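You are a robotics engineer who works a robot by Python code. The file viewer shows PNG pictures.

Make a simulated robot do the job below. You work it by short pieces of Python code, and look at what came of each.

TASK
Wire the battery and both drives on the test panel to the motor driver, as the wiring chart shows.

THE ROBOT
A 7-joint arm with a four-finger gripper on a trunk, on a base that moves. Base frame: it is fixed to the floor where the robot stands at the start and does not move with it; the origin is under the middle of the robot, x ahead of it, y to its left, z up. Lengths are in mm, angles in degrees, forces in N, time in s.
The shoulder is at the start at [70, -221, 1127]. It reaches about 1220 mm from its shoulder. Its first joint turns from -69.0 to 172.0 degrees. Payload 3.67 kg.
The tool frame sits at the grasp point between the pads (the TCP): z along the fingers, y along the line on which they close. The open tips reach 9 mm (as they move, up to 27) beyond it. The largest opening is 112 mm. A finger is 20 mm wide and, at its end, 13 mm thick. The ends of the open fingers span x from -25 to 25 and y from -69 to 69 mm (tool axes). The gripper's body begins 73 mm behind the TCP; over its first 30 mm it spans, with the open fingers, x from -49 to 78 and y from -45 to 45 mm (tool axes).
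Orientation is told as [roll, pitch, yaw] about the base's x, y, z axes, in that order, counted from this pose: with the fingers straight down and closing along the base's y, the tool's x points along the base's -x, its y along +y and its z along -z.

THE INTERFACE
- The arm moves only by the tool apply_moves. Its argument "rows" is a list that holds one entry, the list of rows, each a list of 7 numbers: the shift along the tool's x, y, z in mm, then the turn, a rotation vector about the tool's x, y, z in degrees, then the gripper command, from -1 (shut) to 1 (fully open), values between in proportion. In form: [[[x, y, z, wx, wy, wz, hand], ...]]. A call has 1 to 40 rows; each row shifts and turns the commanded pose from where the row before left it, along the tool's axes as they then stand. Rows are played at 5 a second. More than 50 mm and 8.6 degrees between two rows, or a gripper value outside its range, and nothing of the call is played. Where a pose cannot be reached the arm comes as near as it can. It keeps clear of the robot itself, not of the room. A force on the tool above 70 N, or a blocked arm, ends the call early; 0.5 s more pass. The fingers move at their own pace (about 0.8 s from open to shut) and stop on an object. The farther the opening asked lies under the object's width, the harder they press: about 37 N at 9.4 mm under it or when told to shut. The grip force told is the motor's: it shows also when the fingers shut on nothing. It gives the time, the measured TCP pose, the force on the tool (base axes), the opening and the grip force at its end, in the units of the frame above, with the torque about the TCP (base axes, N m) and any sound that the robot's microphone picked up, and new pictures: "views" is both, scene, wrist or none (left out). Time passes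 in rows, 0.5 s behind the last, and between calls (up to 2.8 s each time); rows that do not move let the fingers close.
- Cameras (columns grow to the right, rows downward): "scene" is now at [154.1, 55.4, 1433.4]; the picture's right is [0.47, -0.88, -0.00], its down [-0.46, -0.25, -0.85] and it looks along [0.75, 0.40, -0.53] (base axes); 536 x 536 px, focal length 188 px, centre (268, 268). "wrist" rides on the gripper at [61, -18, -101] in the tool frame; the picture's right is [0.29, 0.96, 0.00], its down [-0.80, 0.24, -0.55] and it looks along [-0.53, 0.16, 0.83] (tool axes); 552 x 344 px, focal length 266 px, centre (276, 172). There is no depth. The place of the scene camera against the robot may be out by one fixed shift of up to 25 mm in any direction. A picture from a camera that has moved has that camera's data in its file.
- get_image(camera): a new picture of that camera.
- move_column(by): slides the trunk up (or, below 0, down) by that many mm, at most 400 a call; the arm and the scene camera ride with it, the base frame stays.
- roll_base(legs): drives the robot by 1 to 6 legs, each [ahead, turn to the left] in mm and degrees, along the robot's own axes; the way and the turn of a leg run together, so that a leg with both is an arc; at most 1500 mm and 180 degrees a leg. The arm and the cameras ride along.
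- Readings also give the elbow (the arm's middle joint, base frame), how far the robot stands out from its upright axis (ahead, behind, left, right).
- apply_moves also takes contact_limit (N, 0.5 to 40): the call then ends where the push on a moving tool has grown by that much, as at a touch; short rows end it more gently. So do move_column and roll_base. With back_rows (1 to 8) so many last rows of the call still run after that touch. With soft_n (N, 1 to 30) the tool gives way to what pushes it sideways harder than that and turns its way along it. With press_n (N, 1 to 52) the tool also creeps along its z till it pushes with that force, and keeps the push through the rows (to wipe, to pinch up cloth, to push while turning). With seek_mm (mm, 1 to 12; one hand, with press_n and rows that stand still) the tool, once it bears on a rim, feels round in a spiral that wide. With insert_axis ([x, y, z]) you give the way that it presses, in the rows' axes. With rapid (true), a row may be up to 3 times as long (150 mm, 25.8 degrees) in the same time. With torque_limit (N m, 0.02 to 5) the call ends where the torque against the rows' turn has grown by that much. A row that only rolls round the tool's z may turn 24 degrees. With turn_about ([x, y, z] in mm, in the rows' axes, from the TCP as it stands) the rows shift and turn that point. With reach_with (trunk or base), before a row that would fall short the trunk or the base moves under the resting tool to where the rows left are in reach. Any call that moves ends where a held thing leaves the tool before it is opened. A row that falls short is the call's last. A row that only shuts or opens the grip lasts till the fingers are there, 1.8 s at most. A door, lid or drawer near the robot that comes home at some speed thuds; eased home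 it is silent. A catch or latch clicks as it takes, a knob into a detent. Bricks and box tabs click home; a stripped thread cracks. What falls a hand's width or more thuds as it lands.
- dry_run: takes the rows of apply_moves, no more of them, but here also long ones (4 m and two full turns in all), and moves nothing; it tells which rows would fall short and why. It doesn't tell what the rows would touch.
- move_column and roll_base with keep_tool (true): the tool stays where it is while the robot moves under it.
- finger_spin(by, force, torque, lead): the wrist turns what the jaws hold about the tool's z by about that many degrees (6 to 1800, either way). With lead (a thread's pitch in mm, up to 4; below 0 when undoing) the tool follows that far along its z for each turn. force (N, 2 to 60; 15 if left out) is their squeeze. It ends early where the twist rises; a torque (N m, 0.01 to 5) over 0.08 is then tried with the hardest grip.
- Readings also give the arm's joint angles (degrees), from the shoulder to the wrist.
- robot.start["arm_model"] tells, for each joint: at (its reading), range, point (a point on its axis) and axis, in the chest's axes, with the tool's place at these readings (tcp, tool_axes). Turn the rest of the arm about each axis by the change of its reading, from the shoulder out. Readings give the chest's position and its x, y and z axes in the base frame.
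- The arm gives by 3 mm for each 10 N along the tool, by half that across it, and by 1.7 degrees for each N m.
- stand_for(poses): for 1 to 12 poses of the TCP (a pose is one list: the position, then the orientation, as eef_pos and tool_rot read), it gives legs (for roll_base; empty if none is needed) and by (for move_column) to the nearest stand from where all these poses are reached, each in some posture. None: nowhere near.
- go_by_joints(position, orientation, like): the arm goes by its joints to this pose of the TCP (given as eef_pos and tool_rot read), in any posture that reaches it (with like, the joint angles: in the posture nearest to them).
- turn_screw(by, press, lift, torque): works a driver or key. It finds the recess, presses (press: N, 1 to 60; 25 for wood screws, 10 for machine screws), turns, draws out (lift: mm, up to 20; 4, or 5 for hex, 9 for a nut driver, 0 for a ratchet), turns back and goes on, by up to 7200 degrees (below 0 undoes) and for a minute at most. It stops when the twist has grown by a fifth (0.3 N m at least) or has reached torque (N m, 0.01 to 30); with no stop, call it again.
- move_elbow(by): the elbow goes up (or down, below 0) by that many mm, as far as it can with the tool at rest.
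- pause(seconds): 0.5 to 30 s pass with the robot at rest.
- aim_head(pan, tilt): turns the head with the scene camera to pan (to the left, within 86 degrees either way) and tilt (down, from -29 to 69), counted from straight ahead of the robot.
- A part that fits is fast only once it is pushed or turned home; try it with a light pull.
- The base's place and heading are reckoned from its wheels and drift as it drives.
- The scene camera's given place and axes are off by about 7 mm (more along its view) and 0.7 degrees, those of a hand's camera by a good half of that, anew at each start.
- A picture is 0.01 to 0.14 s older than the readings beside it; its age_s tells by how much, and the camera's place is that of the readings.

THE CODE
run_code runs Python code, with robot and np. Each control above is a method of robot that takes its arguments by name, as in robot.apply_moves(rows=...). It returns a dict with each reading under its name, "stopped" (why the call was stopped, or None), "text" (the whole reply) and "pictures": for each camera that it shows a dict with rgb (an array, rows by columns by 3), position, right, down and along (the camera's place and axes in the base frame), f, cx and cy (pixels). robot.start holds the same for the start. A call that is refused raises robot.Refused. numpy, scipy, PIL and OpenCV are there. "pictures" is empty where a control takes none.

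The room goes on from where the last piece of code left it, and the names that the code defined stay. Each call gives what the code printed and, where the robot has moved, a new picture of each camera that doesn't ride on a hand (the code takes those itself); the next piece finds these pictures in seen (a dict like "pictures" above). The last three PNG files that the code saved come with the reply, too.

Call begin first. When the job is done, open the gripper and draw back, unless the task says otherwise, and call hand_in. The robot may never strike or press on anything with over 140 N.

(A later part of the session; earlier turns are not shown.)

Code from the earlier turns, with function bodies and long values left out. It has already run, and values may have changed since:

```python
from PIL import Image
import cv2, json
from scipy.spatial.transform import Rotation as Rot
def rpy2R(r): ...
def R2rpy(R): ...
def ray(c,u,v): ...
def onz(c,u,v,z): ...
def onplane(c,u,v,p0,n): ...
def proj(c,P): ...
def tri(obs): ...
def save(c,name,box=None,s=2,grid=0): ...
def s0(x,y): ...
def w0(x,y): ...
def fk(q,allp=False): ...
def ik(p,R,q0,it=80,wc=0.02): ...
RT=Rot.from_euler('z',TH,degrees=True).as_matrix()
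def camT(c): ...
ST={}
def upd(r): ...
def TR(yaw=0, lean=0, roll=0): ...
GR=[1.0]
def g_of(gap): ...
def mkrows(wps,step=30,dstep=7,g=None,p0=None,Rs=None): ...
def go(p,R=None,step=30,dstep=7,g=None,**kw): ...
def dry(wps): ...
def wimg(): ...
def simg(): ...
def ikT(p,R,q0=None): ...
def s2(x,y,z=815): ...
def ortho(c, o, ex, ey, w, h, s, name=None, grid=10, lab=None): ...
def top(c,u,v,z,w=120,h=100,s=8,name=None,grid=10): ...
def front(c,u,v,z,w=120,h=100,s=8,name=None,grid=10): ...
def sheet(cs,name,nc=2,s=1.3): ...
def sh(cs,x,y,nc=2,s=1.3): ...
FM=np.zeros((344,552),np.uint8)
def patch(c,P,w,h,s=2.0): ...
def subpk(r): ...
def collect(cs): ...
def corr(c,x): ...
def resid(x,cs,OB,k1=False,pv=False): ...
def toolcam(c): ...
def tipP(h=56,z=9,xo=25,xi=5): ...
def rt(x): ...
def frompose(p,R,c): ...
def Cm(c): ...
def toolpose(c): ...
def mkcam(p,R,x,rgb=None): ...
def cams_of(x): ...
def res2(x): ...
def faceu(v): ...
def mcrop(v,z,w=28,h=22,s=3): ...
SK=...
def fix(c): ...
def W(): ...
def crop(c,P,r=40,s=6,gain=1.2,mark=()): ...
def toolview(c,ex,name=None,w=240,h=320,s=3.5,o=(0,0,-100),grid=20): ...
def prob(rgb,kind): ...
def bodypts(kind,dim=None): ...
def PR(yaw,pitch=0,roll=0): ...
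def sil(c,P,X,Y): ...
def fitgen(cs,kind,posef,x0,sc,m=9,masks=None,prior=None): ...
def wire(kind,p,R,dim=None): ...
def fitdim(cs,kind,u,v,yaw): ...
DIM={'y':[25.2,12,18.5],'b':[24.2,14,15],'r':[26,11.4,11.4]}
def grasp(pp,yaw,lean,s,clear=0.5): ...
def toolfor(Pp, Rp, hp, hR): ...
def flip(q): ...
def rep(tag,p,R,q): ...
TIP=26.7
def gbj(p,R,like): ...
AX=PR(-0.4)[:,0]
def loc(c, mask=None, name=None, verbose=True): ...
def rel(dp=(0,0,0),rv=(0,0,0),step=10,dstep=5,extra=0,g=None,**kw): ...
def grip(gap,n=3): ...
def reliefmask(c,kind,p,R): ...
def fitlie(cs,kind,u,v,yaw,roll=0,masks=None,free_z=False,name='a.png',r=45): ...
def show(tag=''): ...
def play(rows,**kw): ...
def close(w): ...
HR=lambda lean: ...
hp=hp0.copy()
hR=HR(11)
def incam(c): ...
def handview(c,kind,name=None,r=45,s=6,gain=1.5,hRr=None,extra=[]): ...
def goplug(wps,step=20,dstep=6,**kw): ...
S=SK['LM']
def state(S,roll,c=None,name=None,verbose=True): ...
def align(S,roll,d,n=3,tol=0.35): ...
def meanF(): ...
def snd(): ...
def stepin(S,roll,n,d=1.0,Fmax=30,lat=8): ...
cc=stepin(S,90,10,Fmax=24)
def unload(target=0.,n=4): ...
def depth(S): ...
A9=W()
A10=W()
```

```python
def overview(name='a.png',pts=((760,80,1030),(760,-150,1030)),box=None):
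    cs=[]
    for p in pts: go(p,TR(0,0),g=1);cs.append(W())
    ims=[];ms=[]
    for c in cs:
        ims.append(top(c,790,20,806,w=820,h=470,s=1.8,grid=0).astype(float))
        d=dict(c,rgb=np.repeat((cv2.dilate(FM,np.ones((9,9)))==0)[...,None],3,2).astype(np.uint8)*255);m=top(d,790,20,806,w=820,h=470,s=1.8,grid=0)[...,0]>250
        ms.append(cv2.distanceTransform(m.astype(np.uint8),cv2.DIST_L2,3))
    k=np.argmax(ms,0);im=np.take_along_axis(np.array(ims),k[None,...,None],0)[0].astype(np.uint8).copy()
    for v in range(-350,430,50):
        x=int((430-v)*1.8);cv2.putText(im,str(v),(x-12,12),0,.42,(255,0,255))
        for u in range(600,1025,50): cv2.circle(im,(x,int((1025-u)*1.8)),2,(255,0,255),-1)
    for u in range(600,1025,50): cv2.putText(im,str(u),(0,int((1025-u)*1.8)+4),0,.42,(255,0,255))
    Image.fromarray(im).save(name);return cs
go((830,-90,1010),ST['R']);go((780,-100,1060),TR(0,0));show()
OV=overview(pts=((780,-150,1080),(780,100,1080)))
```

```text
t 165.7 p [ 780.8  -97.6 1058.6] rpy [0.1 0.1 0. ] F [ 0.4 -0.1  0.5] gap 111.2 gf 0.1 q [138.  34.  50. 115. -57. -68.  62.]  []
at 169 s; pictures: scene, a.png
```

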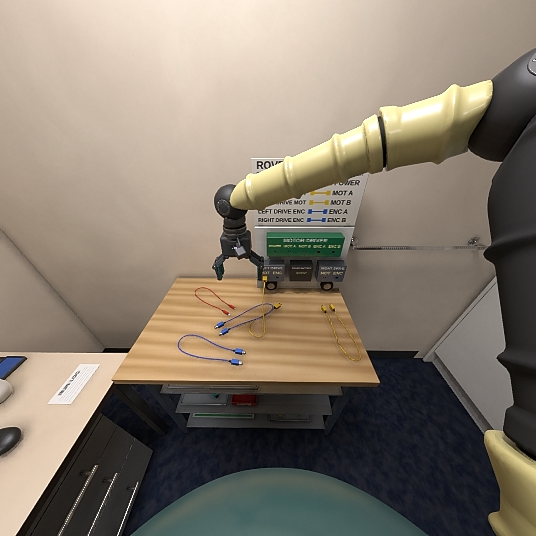

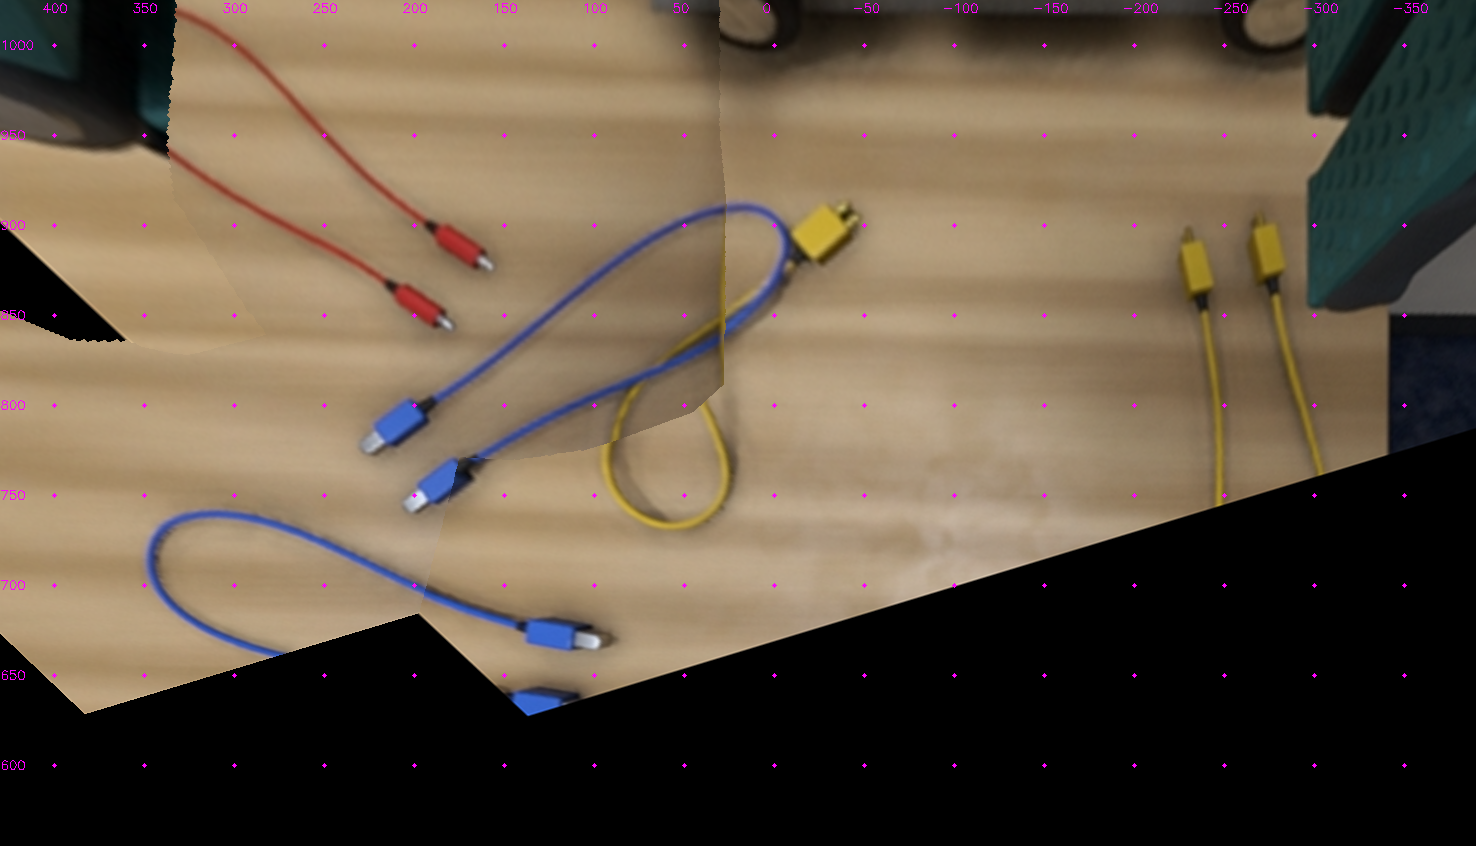

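```python
def yawnow(): 
    a=ST['R']@[-1,0,0];return np.degrees(np.arctan2(a[1],a[0]))
def hover(kind,u,v,yaw,roll=0,lean=11,s=7,h=50,via=None,name='a.png'):
    pg,Rg=grasp((u,v),yaw,lean,s)
    wps=(via or [])+[(pg+[0,0,h+40],Rg),(pg+[0,0,h],Rg)];GR[0]=1.
    play(mkrows(wps));show('hover');c=W()
    return c
pg,Rg=grasp((781,219),128,11,7)
c=hover('b',781,219,128,via=[((790,150,1000),TR(60,5))]);B1=c
Image.fromarray(top(c,785,205,812,w=140,h=110,s=6)).save('b.png')
x=fitlie([c],'b',781,219,128)
```

```text
hover t 174.2 p [803.1 192.  883.5] rpy [ -0.1 -11.1 128.1] F [-0.6  0.   0.8] gap 111.2 gf 0.1 q [102.  13.  72.  97. -70. -66. -50.]  []
fit b [780.38 218.28 808.3  128.02] 6.0
at 174 s; pictures: scene, b.png, a.png
```

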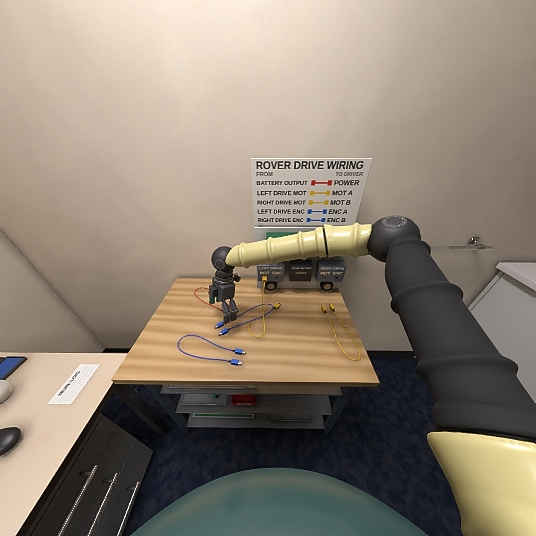

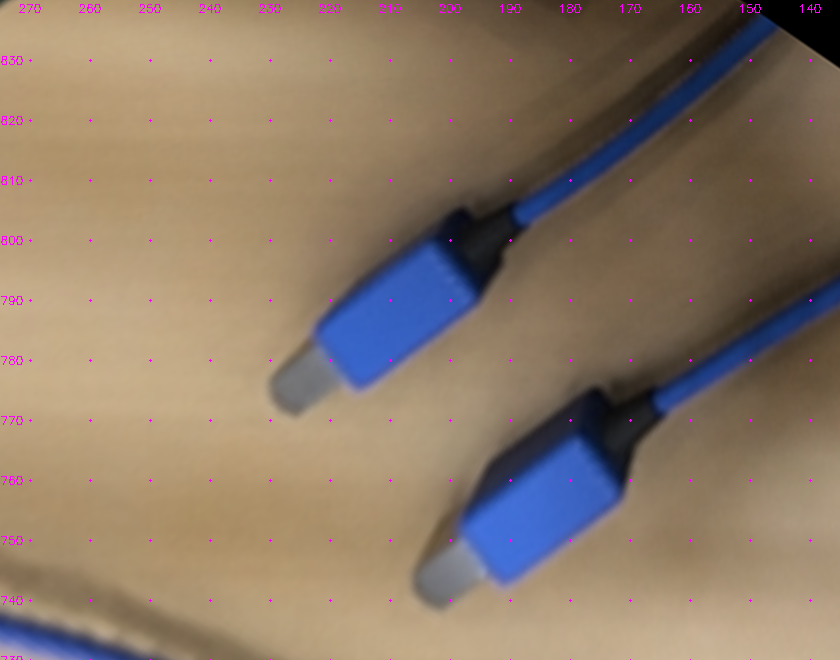

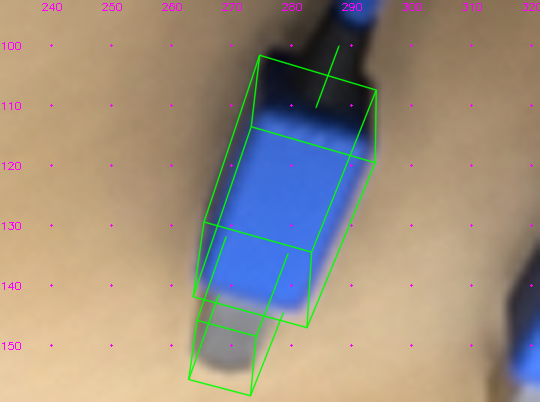

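```python
def FMgap():
    m=np.zeros((344,552),np.uint8)
    cv2.fillPoly(m,[np.array([(235,88),(273,92),(270,125),(258,170),(246,215),(236,245),(215,275),(205,344),(50,344),(140,265),(195,160),(198,125)],np.int32),np.array([(322,110),(350,118),(405,180),(470,344),(320,344),(293,255),(287,190),(305,145)],np.int32)],1);return m
FM3=FMgap()
def take(kind,x,roll=0,lean=11,s=7,op=None,lift=25,trust=0.5):
    global hp,hR
    w=DIM[kind][1] if roll==0 else DIM[kind][2];h=DIM[kind][2] if roll==0 else DIM[kind][1]
    grip(op or w+14,4);pg,Rg=grasp(x[:2],x[3],lean,s)
    go(pg+[0,0,10],Rg,step=10);c=W()
    x2=fitlie([c],kind,x[0],x[1],x[3],roll,masks=[FM3],name=None)
    if np.linalg.norm(x2[:2]-x[:2])>4 or abs(x2[3]-x[3])>6:
        print('fit disagrees');crop_=crop(c,x[:3],r=60,mark=wire(kind,x2[:3],PR(x2[3],0,roll)));Image.fromarray(crop_).save('a.png');return False
    yaw=x[3]*(1-trust)+x2[3]*trust;pg,Rg=grasp(x2[:2],yaw,lean,s);d=pg-c['tp'];rv=Rot.from_matrix(Rg@c['tR'].T).as_rotvec(degrees=True)
    rel((d[0],d[1],d[2]+4),rv,step=4)
    r=rel((0,0,-8),step=0.8,contact_limit=2.5);c1=W();zc=min((c1['tp']+c1['tR']@[sx,0,TIP])[2] for sx in(25,-25));print('touch',bool(r['stopped']),round(zc,2))
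    rel((0,0,0.5));c1=W()
    x3=fitlie([c1],kind,x2[0],x2[1],yaw,roll,masks=[FM3],name=None)
    a=PR(yaw)[:,0];s_act=(x3[:3]-(c1['tp']+c1['tR']@[-25,0,TIP]))@a
    Rl=TR(0,lean);cf=Rl@[-25,0,TIP];zl=min((Rl@[sx,0,TIP])[2] for sx in(25,-25))
    hp=Rl.T@np.array([cf[0]+s_act,-0.7,zl-0.3+h/2]);hR=Rl.T@PR(0,0,roll);print('setback',round(s_act,1),'hp',hp)
    close(w+1);show('closed');c2=W();rel((0,0,lift),step=6);c3=W();show('lifted')
    sheet([handview(cc,kind,r=50,s=5) for cc in(c1,c2,c3)],'a.png',nc=3,s=1);return True
take('b',x)
```

```text
fit b [782.37 218.39 808.3  126.16] 7.6
touch True 800.44
fit b [781.81 216.2  808.3  130.76] 11.2
setback 7.0 hp [-31.442  -0.7    30.337]
closed t 182.4 p [804.3 188.4 832.5] rpy [ -0.1 -11.  127.1] F [ 0.3 -0.1  0.7] gap 14.1 gf 36.9 q [100.  12.  69.  96. -73. -64. -49.]  ['mean force: [0.03, 0.09, 0.04]']
lifted t 183.7 p [804.4 187.6 856.7] rpy [ -0.1 -11.  127.1] F [ 0.1 -1.2  0.9] gap 14.1 gf 37.0 q [102.  13.  70.  96. -71. -64. -49.]  []
at 184 s; pictures: scene, a.png
```

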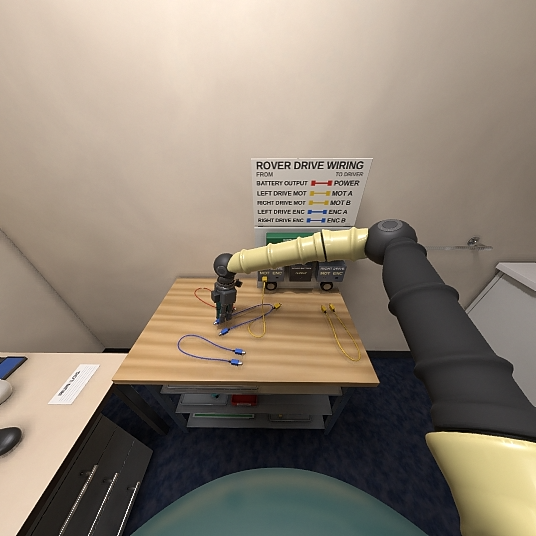

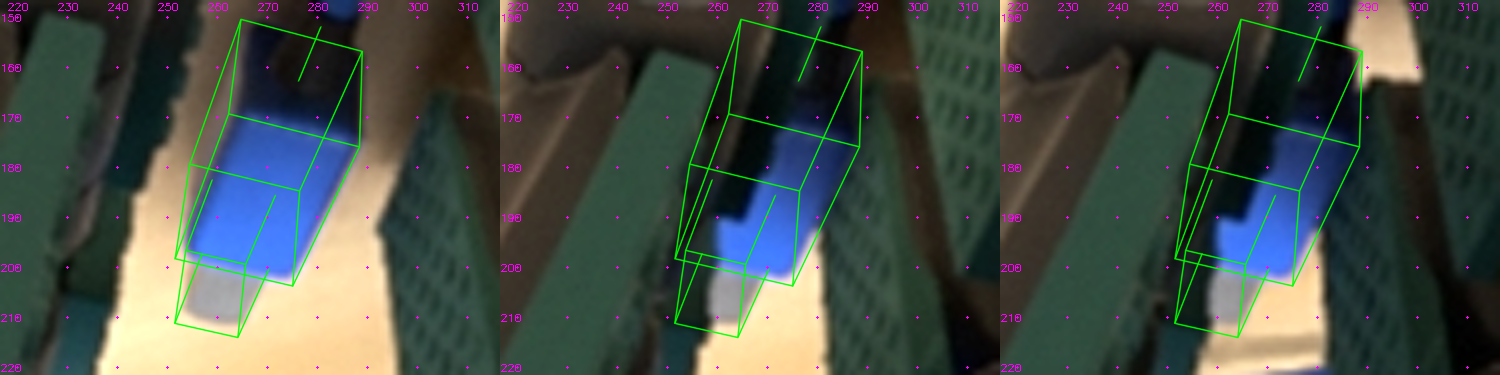

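```python
S=SK['LE']
goplug([((790,200,900),PR(120)),((790,100,950),PR(60)),((820,-45,950),PR(0))]);show();s1=simg()
goplug([((890,-45,930),PR(-0.4,0,45)),(S-AX*55,PR(-0.4,0,90))]);show();el=RT.T@ST['r']['elbow'];print(el)
if el[2]<960: upd(robot.move_elbow(by=990-el[2]))
goplug([(S-AX*24,PR(-0.4,0,90))],step=10)
e,cc=align(S,90,17)
handview(cc,'b','a.png',r=60);save(simg(),'b.png',box=(150,230,390,400),s=5)
```

```text
t 189.1 p [783.  -42.3 974.4] rpy [  0.  -10.9   0.1] F [-0.9 -0.1 -1.1] gap 14.6 gf 36.2 q [130.  29.  51. 121. -77. -58.  80.]  []
 t 193.3 p [881.6 -52.5 910.3] rpy [ 89.8   0.  -11.5] F [-0.6  0.  -0.3] gap 14.6 gf 36.1 q [ 55.  54. 111. 106. -18. -29.  -4.]  []
[ 501.586 -610.34   944.3  ]
loc n 183 face shift [-0.35  0.48] sd [0.17 0.14] corr [-0.48 -0.6  -0.02  0.01  0.03  0.03]
plug front rel socket [-25.14   0.23   1.44] turn needed [ 0.22 -0.03 -0.07]
loc n 200 face shift [-1.86 -0.81] sd [0.17 0.19] corr [ 0.41 -1.46 -0.19  0.03  0.01 -0.02]
plug front rel socket [-17.02  -1.46   0.74] turn needed [-0.02  0.21 -0.04]
loc n 200 face shift [-1.14 -0.14] sd [0.15 0.21] corr [ 0.08 -0.97  0.02  0.04  0.02  0.03]
plug front rel socket [-17.31   0.68   0.15] turn needed [-0.05  0.2  -0.  ]
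loc n 195 face shift [-1.74 -0.77] sd [0.17 0.21] corr [ 0.44 -1.3  -0.1   0.03  0.02 -0.01]
plug front rel socket [-17.18   0.17  -0.63] turn needed [-0.09  0.25 -0.03]
at 198 s; pictures: scene, a.png, b.png
```

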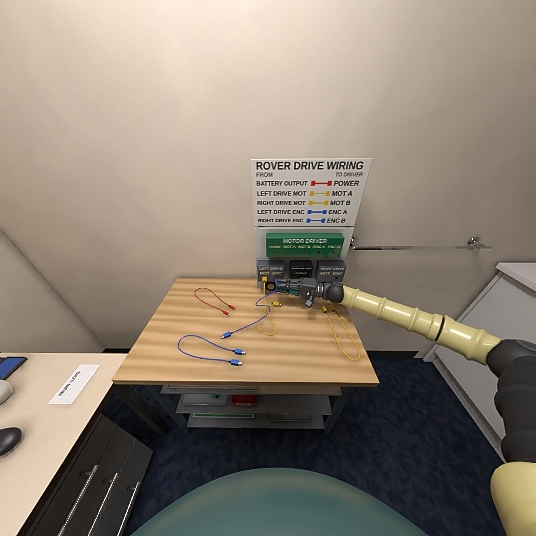

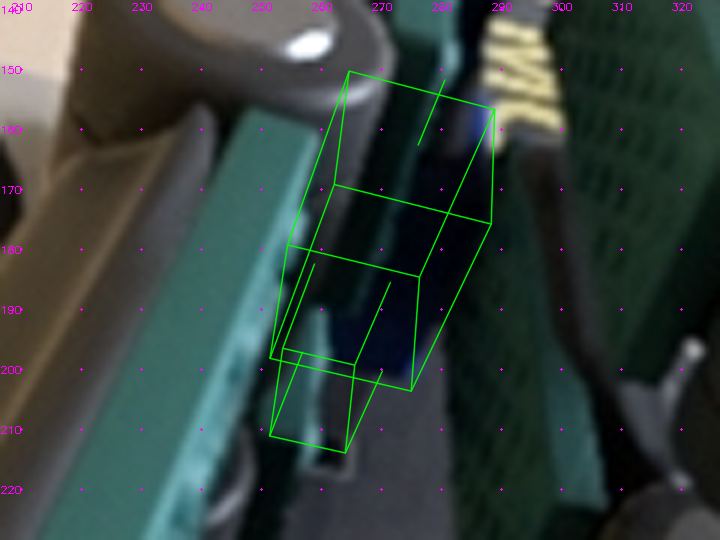

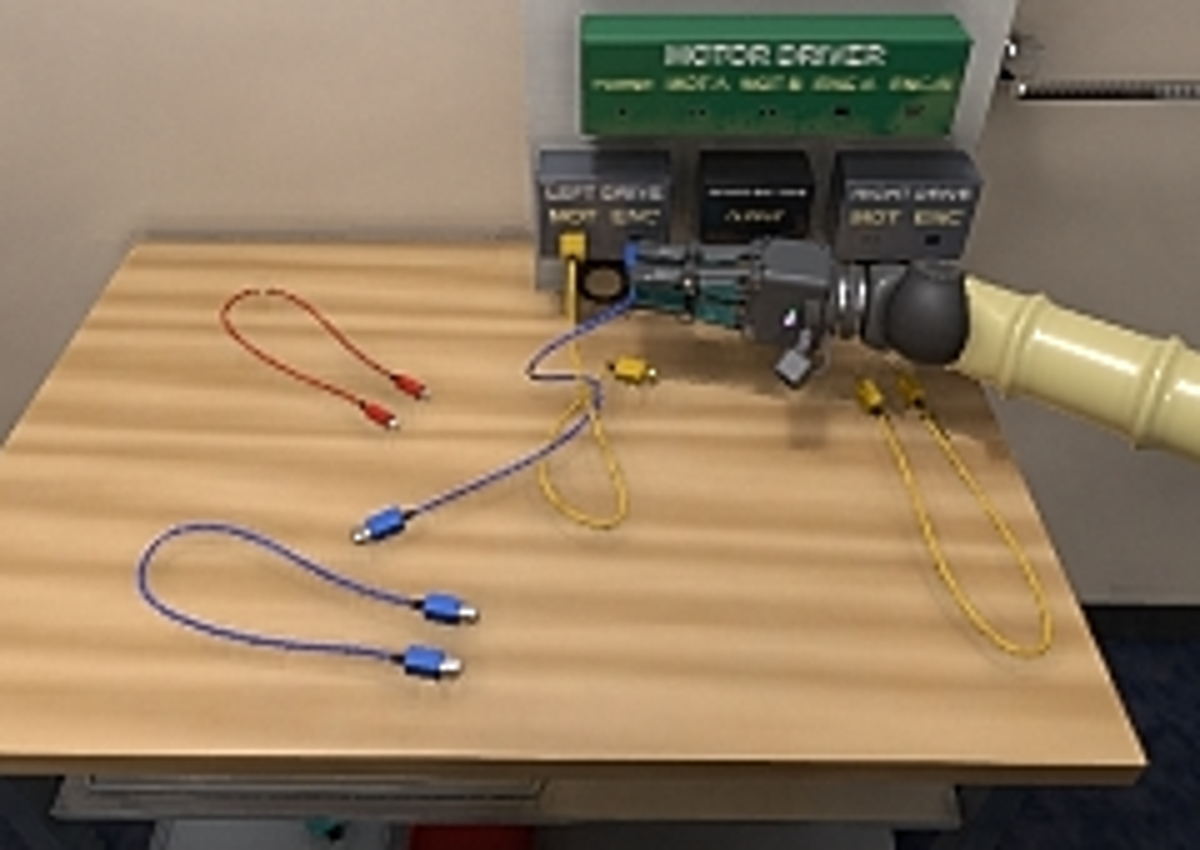

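```python
def align(S,roll,d,n=3,tol=0.45):
    for i in range(n+1):
        e,rv,cc=state(S,roll)
        if i==n or (np.hypot(e[1],e[2])<tol and abs(e[0]+d)<1.5 and np.linalg.norm(rv)<0.6):break
        if np.linalg.norm(rv)<0.4: rv=rv*0
        Rr=Rot.from_rotvec(rv,degrees=True).as_matrix();h=cc['tR']@hp
        rel(PR(-0.4)@((np.array([-d,0,0])-e)*[1,.7,.7])+h-Rr@h,rv,step=4,extra=1)
    return e,cc
rel(AX*16+[0,0,0.4],step=0.8,contact_limit=5);show('push');e,rv,cc=state(S,90)
if e[0]>-12.5: cc=stepin(S,90,14,d=1.3,Fmax=20)
handview(cc,'b','a.png',r=60)
```

```text
push t 202.1 p [928.4 -51.6 910.1] rpy [ 90.1  -0.3 -11.2] F [-0.8  1.3  1.2] gap 14.3 gf 37.2 q [ 65.  51.  99.  99.  -4. -32. -16.] stopped in row 19: the force on the tool changed by as much as was ask []
loc n 173 face shift [-1.79 -1.5 ] sd [0.15 0.17] corr [ 0.53 -1.31 -0.78  0.02 -0.01 -0.02]
plug front rel socket [-6.39 -0.29 -0.55] turn needed [-0.09  0.32 -0.17]
0 e [-6.29 -0.36 -0.51] F [-3.2  0.5  0.9] M [ 0.04 -0.05  0.1 ] 14.3 [] None
1 e [-5.62 -0.34 -0.48] F [-6.1  0.2  0.5] M [ 0.03 -0.02  0.14] 14.3 [] None
2 e [-5.47 -0.41 -0.42] F [-8.2 -0.5  0.4] M [ 0.01 -0.03  0.21] 14.3 [] None
3 e [-4.8  -0.28 -0.37] F [-10.3  -0.5   0.6] M [ 0.02 -0.02  0.18] 14.3 [] None
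4 e [-2.58 -0.35 -0.42] F [-9.   0.1  0.8] M [0.   0.03 0.22] 14.3 [] None
5 e [-1.36 -0.31 -0.4 ] F [-9.2  0.6  0.3] M [-0.02  0.01  0.21] 14.3 ['heard: snap'] None
6 e [-0.35 -0.27 -0.49] F [-9.8 -0.1  1.3] M [ 0.04 -0.03  0.27] 14.3 [] None
7 e [-0.31 -0.38 -0.51] F [-12.    0.3   0.6] M [ 0.02 -0.04  0.29] 14.3 [] None
8 e [-0.39 -0.38 -0.42] F [-16.4  -0.2   0.3] M [ 0.03 -0.03  0.29] 14.3 [] None
9 e [-0.36 -0.36 -0.46] F [-21.4  -1.1   0.5] M [0.01 0.01 0.38] 14.3 [] None
at 209 s; pictures: scene, a.png
```

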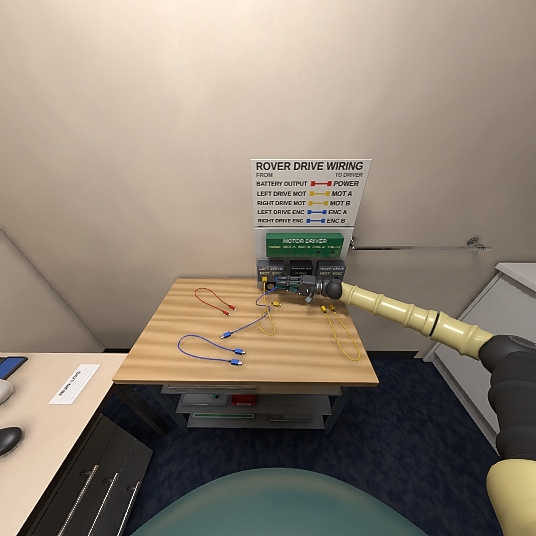

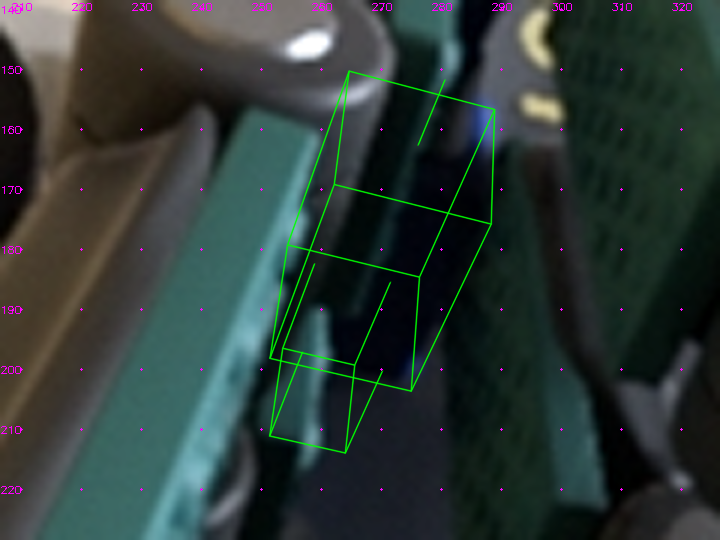

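```python
def release(S,kind,roll,op=28,back=40,name='b.png',openfull=True):
    unload(0);d0=depth(S);F=unload(3.5);d1=depth(S);print('pull',F.round(1),'moved',(d1-d0).round(2),snd());unload(-4);unload(0)
    grip(op,4);c1=W();rel(ST['R']@[0,0,-back],step=8);show('off')
    rel((-25,0,0),g=1 if openfull else None,extra=2);c2=W();c2=loc(c2,FM if openfull else FM3) or c2
    sheet([crop(c1,S,r=50,gain=1.7),crop(c2,S,r=50,gain=1.7,mark=wire(kind,S,PR(-0.4,0,roll)))],name,s=1)
release(S,'b',90)
go((840,-140,1020),ST['R']);go((780,-100,1080),TR(0,0));show()
OV=overview(pts=((780,-100,1080),(780,150,1080)))
```

```text
pull [1.7 1.9 1. ] moved [-0.13  0.07 -0.05] []
off t 225.9 p [927.5 -92.4 909.4] rpy [ 90.1  -0.2 -11.4] F [-0.4  0.9  0.3] gap 27.9 gf 0.1 q [ 65.  54.  99.  98.  -2. -35. -16.]  []
loc n 298 face shift [-2.   -0.31] sd [0.13 0.1 ] corr [ 0.14 -1.76 -0.13 -0.05  0.01 -0.04]
 t 231.6 p [ 778.7 -100.  1081.8] rpy [ 0.2 -0.3 -0.3] F [ 0.5 -0.7  0.5] gap 111.3 gf 0.0 q [130.  40.  63. 115. -63. -78.  66.]  []
at 235 s; pictures: scene, b.png, a.png
```

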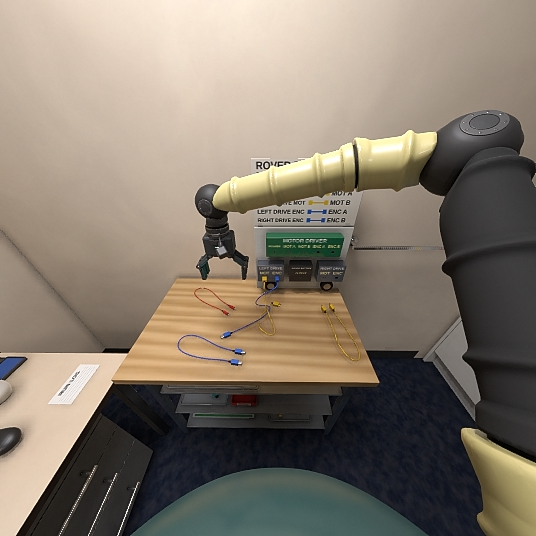

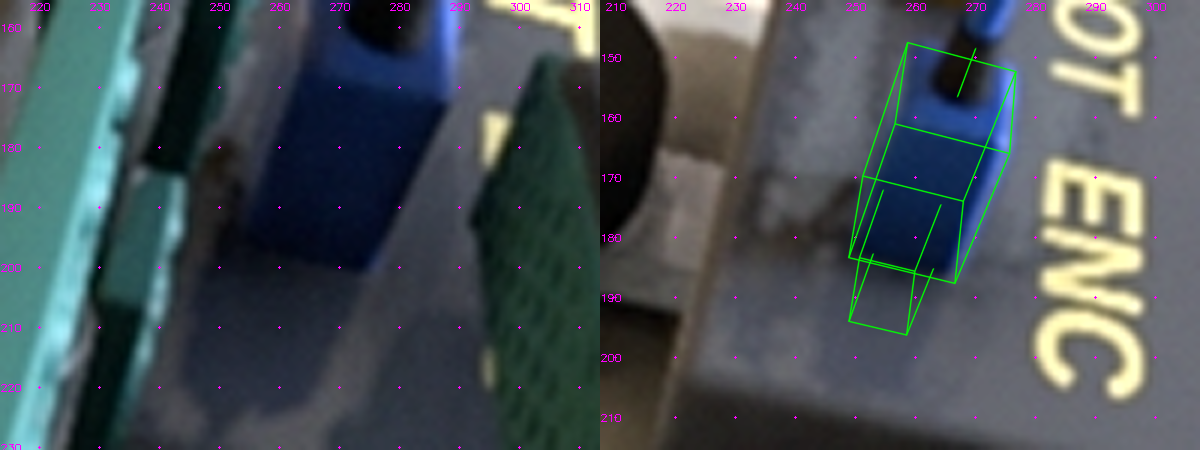

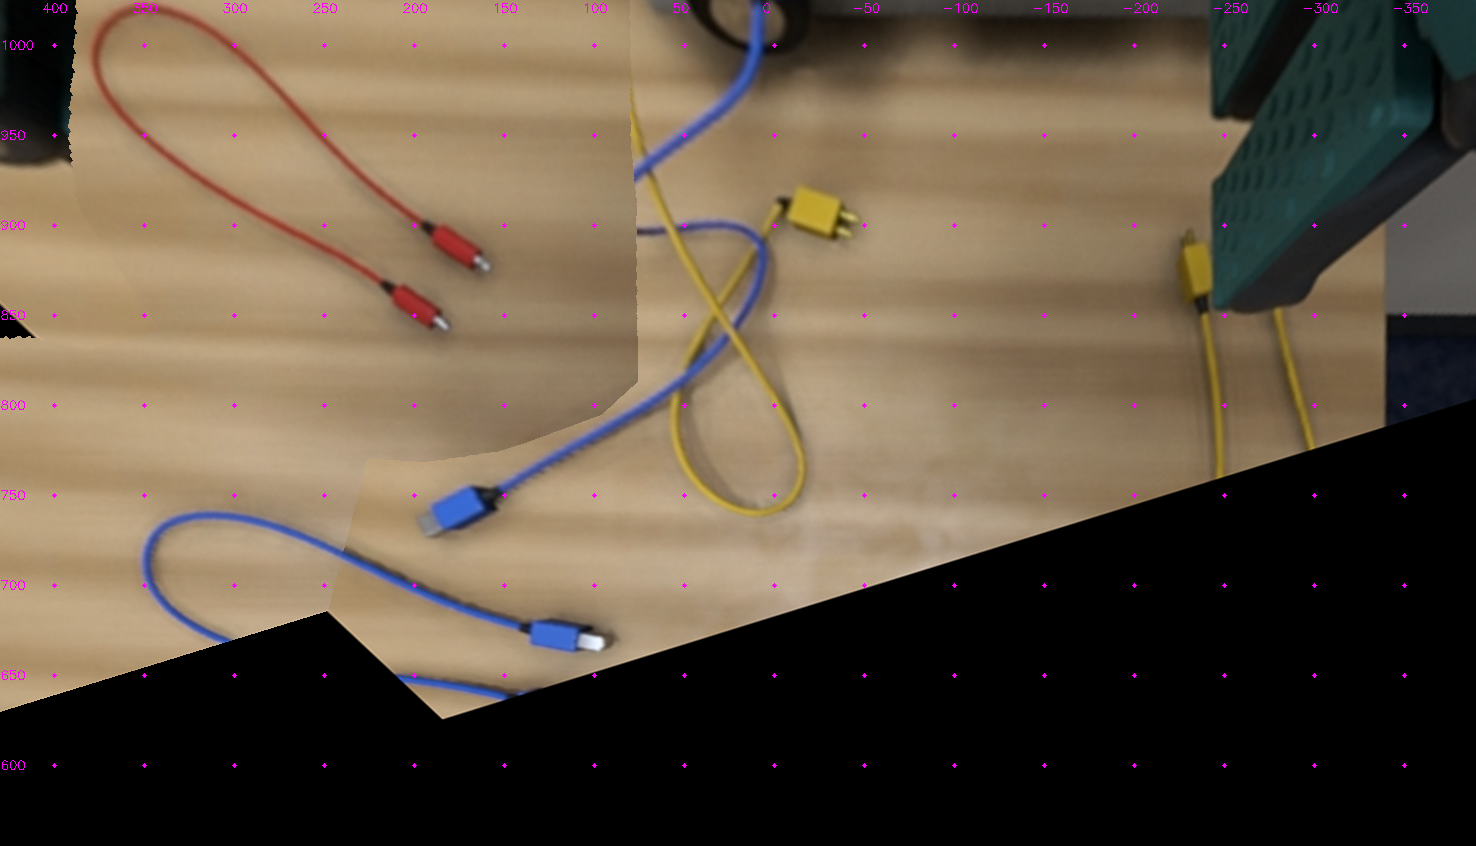

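```python
c=hover('r',846.5,186,236,lean=6,s=11,via=[((800,200,1020),TR(80,3)),((820,200,980),TR(160,5))]);R1=c
Image.fromarray(top(c,865,190,806,w=140,h=110,s=6)).save('b.png')
x=fitlie([c],'r',846.5,186,236)
```

```text
hover t 242.8 p [868.9 218.3 878.5] rpy [  -0.2   -6.2 -124. ] F [ 0.1 -0.2 -0.1] gap 111.3 gf 0.1 q [  94.    5.   82.   81.  -82.  -88. -160.]  []
fit r [847.49 186.55 806.5  235.89] 2.9
at 243 s; pictures: scene, b.png, a.png
```

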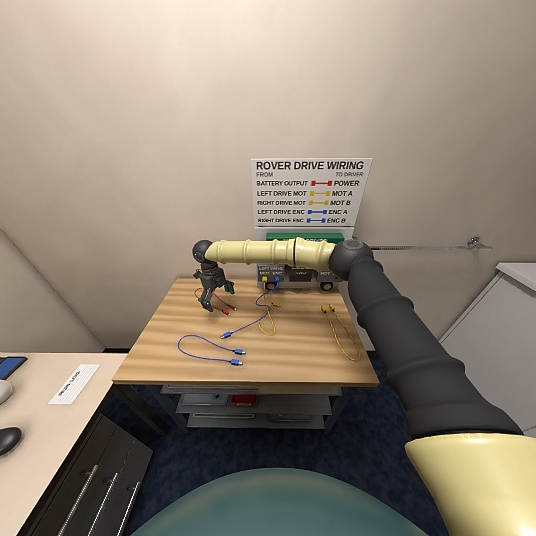

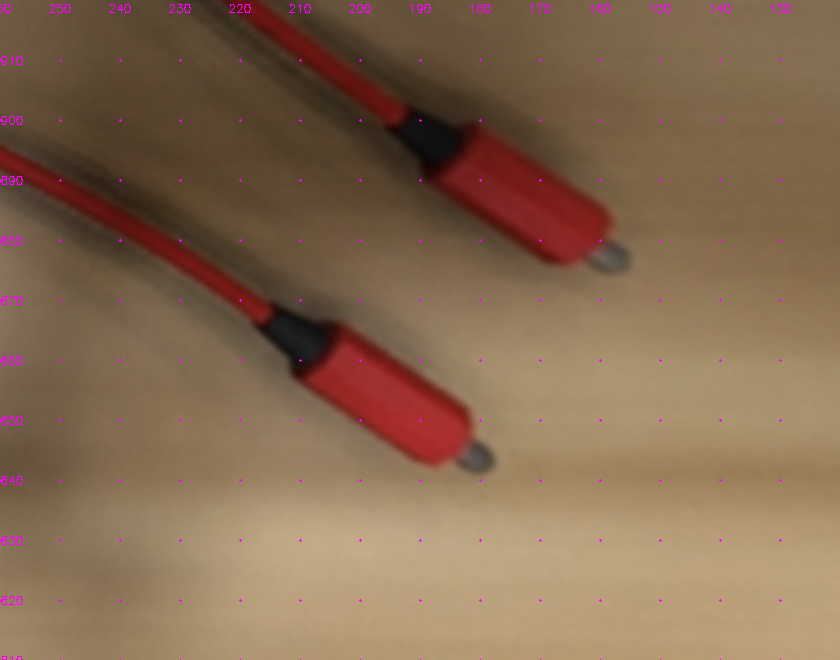

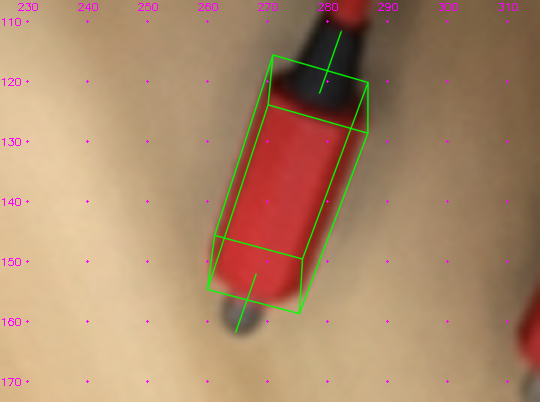

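```python
take('r',x,lean=6,s=11.5)
hp[1]=-0.4
```

```text
fit r [846.21 188.1  806.5  236.26] 3.0
touch True 800.55
fit r [848.17 188.05 806.5  236.4 ] 4.5
setback 9.8 hp [-34.8    -0.7    27.555]
closed t 250.3 p [867.4 219.1 831.1] rpy [   0.    -5.9 -124.2] F [0.5 0.4 1.4] gap 12.9 gf 34.0 q [  93.    4.   79.   80.  -84.  -85. -160.]  ['mean force: [-0.2, 0.33, 0.09]']
lifted t 251.7 p [869.  219.8 855.6] rpy [   0.    -5.9 -124.2] F [ 0.4 -0.8  0.1] gap 12.9 gf 33.5 q [  94.    4.   80.   81.  -82.  -86. -160.]  []
at 252 s; pictures: scene, a.png
```

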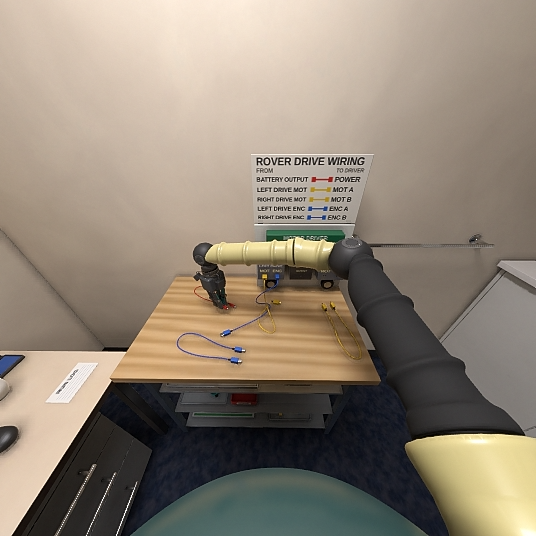

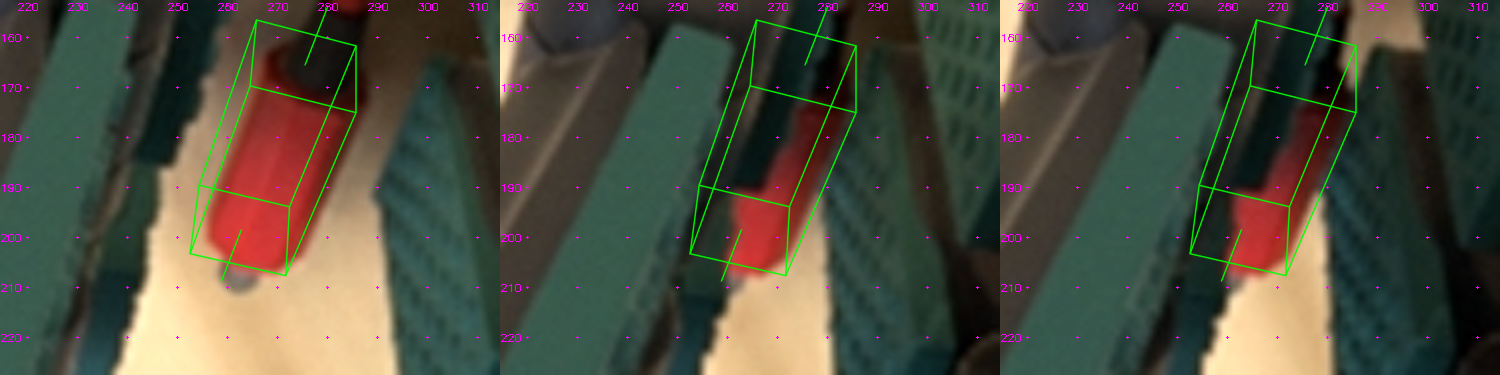

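```python
hp[0]=-35.4
def state(S,Rt,c=None,verbose=True):
    if np.isscalar(Rt): Rt=PR(-0.4,0,Rt)
    c=W() if c is None else c;cc=loc(c,verbose=verbose) or c
    P=cc['tp']+cc['tR']@hp;Rp=cc['tR']@hR
    e=PR(-0.4).T@(P-S);rv=Rot.from_matrix(Rt@Rp.T).as_rotvec(degrees=True)
    print('plug front rel socket',e.round(2),'turn needed',rv.round(2))
    return e,rv,cc
S=SK['BAT'];RB=PR(-0.4,-2.2,0)
goplug([((840,190,900),PR(236)),((820,170,950),PR(150)),((810,90,980),PR(70)),((840,-60,980),PR(0))]);show();s1=simg()
goplug([((890,-135,930),RB),(S-AX*30,RB)]);show()
e,cc=align(S,RB,13)
handview(cc,'r','a.png',r=60);save(simg(),'b.png',box=(150,200,390,400),s=5)
```

```text
t 261.4 p [ 803.5  -60.5 1004.9] rpy [ 0.2 -6.2  0.3] F [ 0.3  1.  -0.3] gap 12.9 gf 34.0 q [126.  34.  59. 116. -73. -69.  72.]  []
 t 263.7 p [ 901.9 -134.8  931.3] rpy [-0.5 -8.  -0.4] F [ 0.9 -0.8 -0.3] gap 12.9 gf 34.2 q [119.  37.  55. 106. -79. -65.  62.]  []
loc n 157 face shift [0.18 0.05] sd [0.45 0.14] corr [ 0.56 -0.04 -0.32 -0.07  0.01 -0.04]
plug front rel socket [-30.    -0.3   -0.87] turn needed [ 0.6  -0.22  0.1 ]
loc n 187 face shift [0.99 0.54] sd [0.15 0.18] corr [-0.07  0.81  0.58 -0.04 -0.04  0.03]
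plug front rel socket [-14.27  -0.39   0.25] turn needed [-0.01 -0.26  0.05]
loc n 169 face shift [-0.55 -0.3 ] sd [0.22 0.19] corr [-0.18 -0.65 -0.16 -0.06 -0.03  0.02]
plug front rel socket [-12.13   0.5    0.14] turn needed [ 0.01 -0.2   0.09]
loc n 183 face shift [-0.09  0.81] sd [0.72 0.11] corr [-0.65  0.08  1.19  0.02 -0.04  0.03]
plug front rel socket [-13.25   0.14   0.31] turn needed [ 0.02 -0.2   0.1 ]
at 266 s; pictures: scene, a.png, b.png
```

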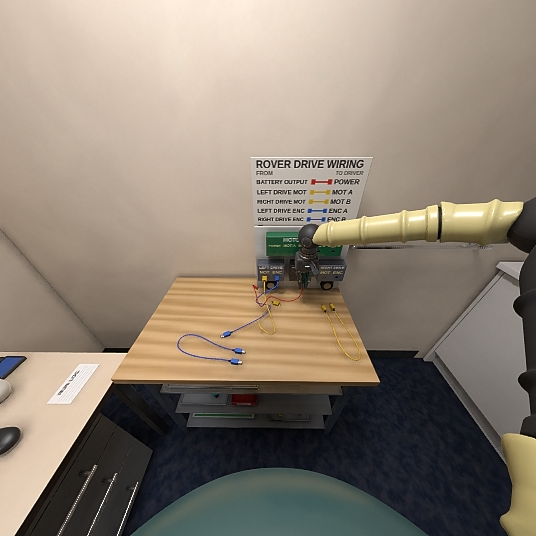

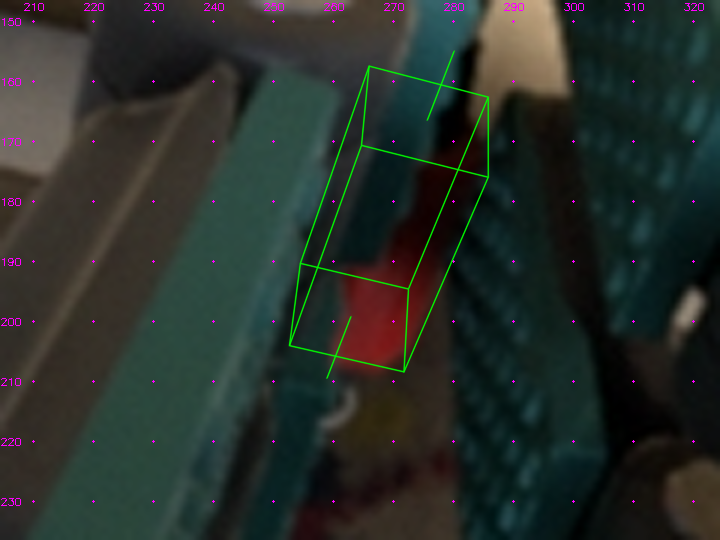

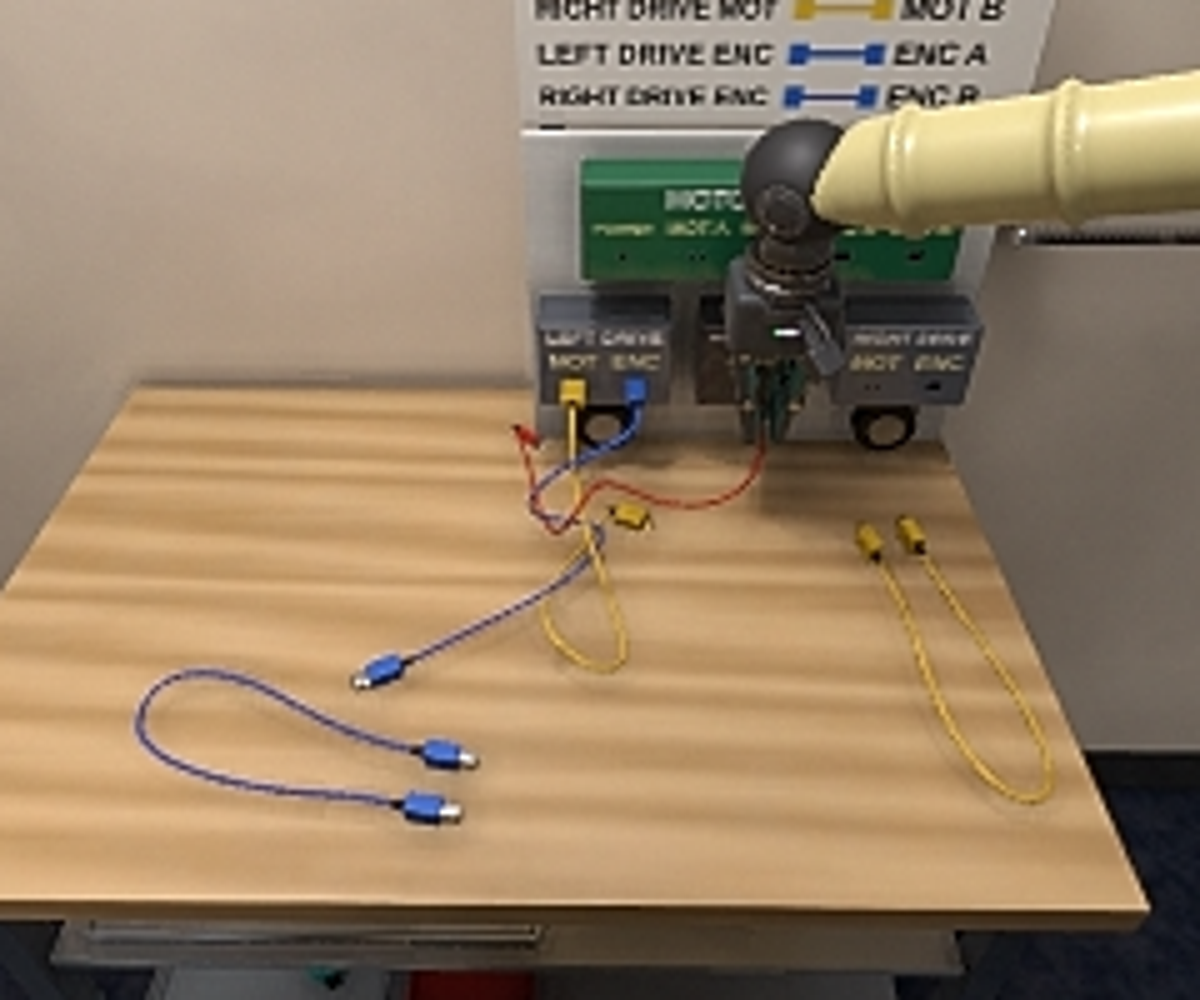

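```python
rel(AX*12,step=0.8,contact_limit=4);show('push');e,rv,cc=state(S,RB)
if e[0]>-8.3: cc=stepin(S,0,14,d=1.2,Fmax=16)
handview(cc,'r','a.png',r=60)
```

```text
push t 268.6 p [ 925.4 -133.8  933. ] rpy [-0.  -7.9 -0.5] F [-1.3  0.8  0.4] gap 12.9 gf 33.7 q [118.  36.  56. 102. -78. -65.  60.] stopped in row 10: the force on the tool changed by as much as was ask []
loc n 172 face shift [-0.57 -0.3 ] sd [0.12 0.13] corr [-0.14 -0.53 -0.22 -0.05 -0.02 -0.04]
plug front rel socket [-7.22  0.01  0.06] turn needed [-0.01 -0.26  0.12]
0 e [-7.23  0.05  0.01] F [-4.2 -0.5  0.2] M [-0.02  0.09 -0.01] 12.9 [] None
1 e [-6.61 -0.02  0.01] F [-5.4  0.2  1. ] M [-0.02  0.08 -0.04] 12.9 [] None
2 e [-6.34 -0.06  0.02] F [-6.2  1.   0.2] M [0.03 0.07 0.04] 12.9 [] None
3 e [-5.65 -0.07  0.04] F [-8.1  0.6  0.8] M [-0.    0.18  0.05] 12.9 [] None
4 e [-4.74 -0.01  0.1 ] F [-11.1   0.5   0.8] M [-0.01  0.18  0.  ] 12.9 [] None
5 e [-4.38  0.03  0.09] F [-12.   -0.2   2.6] M [-0.02  0.14  0.  ] 12.9 [] None
6 e [-1.66  0.05  0.13] F [-8.6  0.3  2.1] M [0.02 0.09 0.  ] 12.9 ['heard: snap'] None
7 e [-0.62  0.01  0.18] F [-10.4   0.3   0.8] M [ 0.04  0.22 -0.01] 12.9 [] None
8 e [-0.55  0.    0.19] F [-13.9   0.1   0.4] M [-0.    0.26  0.03] 12.9 [] None
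9 e [-0.52  0.1   0.25] F [-16.6   0.2   0.4] M [ 0.    0.41 -0.05] 12.9 [] None
at 276 s; pictures: scene, a.png
```

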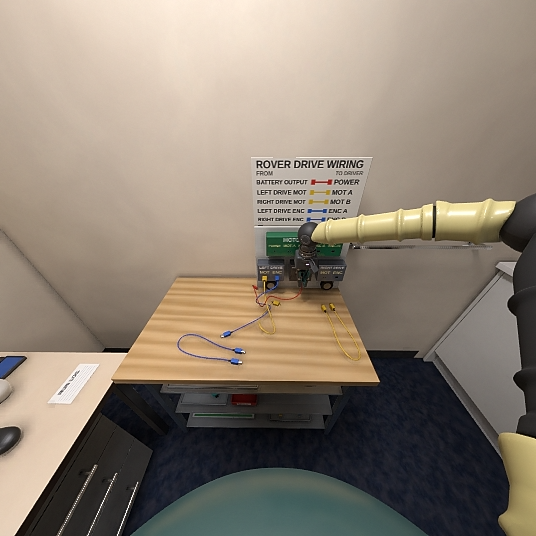

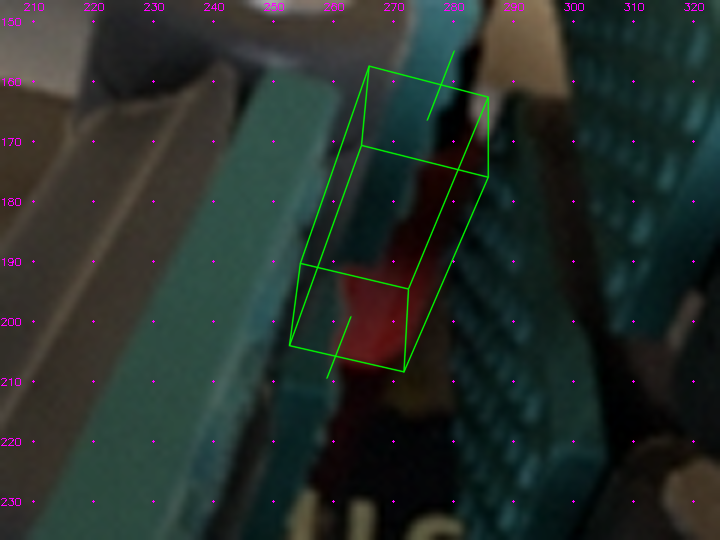

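```python
release(S,'r',0)
go((860,-100,1000),TR(0,5));go((860,70,1000),TR(0,5));c1=W();go((900,130,930),TR(-20,5));c2=W();show()
sheet([c1,c2],'a.png',s=1.5)
Image.fromarray(np.hstack([top(c,930,40,806,w=220,h=220,s=3.6,grid=20) for c in(c1,c2)])).save('c.png')
```

```text
pull [3.5 0.1 1.3] moved [-0.08  0.01 -0.01] []
off t 286.8 p [ 926.  -134.4  971.2] rpy [ 0.2 -8.2 -0.4] F [-0.1 -0.4 -0.3] gap 27.6 gf 0.0 q [120.  36.  56. 102. -76. -67.  59.]  []
loc n 202 face shift [-0.82  0.15] sd [0.05 0.07] corr [-0.11 -0.8   0.23  0.01 -0.01 -0.03]
 t 291.7 p [901.8 129.8 929.1] rpy [ -0.1  -5.3 -19.5] F [-0.   0.4  0. ] gap 111.9 gf 0.0 q [115.  10.  60.  90. -69. -66.  91.]  []
at 292 s; pictures: scene, b.png, a.png, c.png
```

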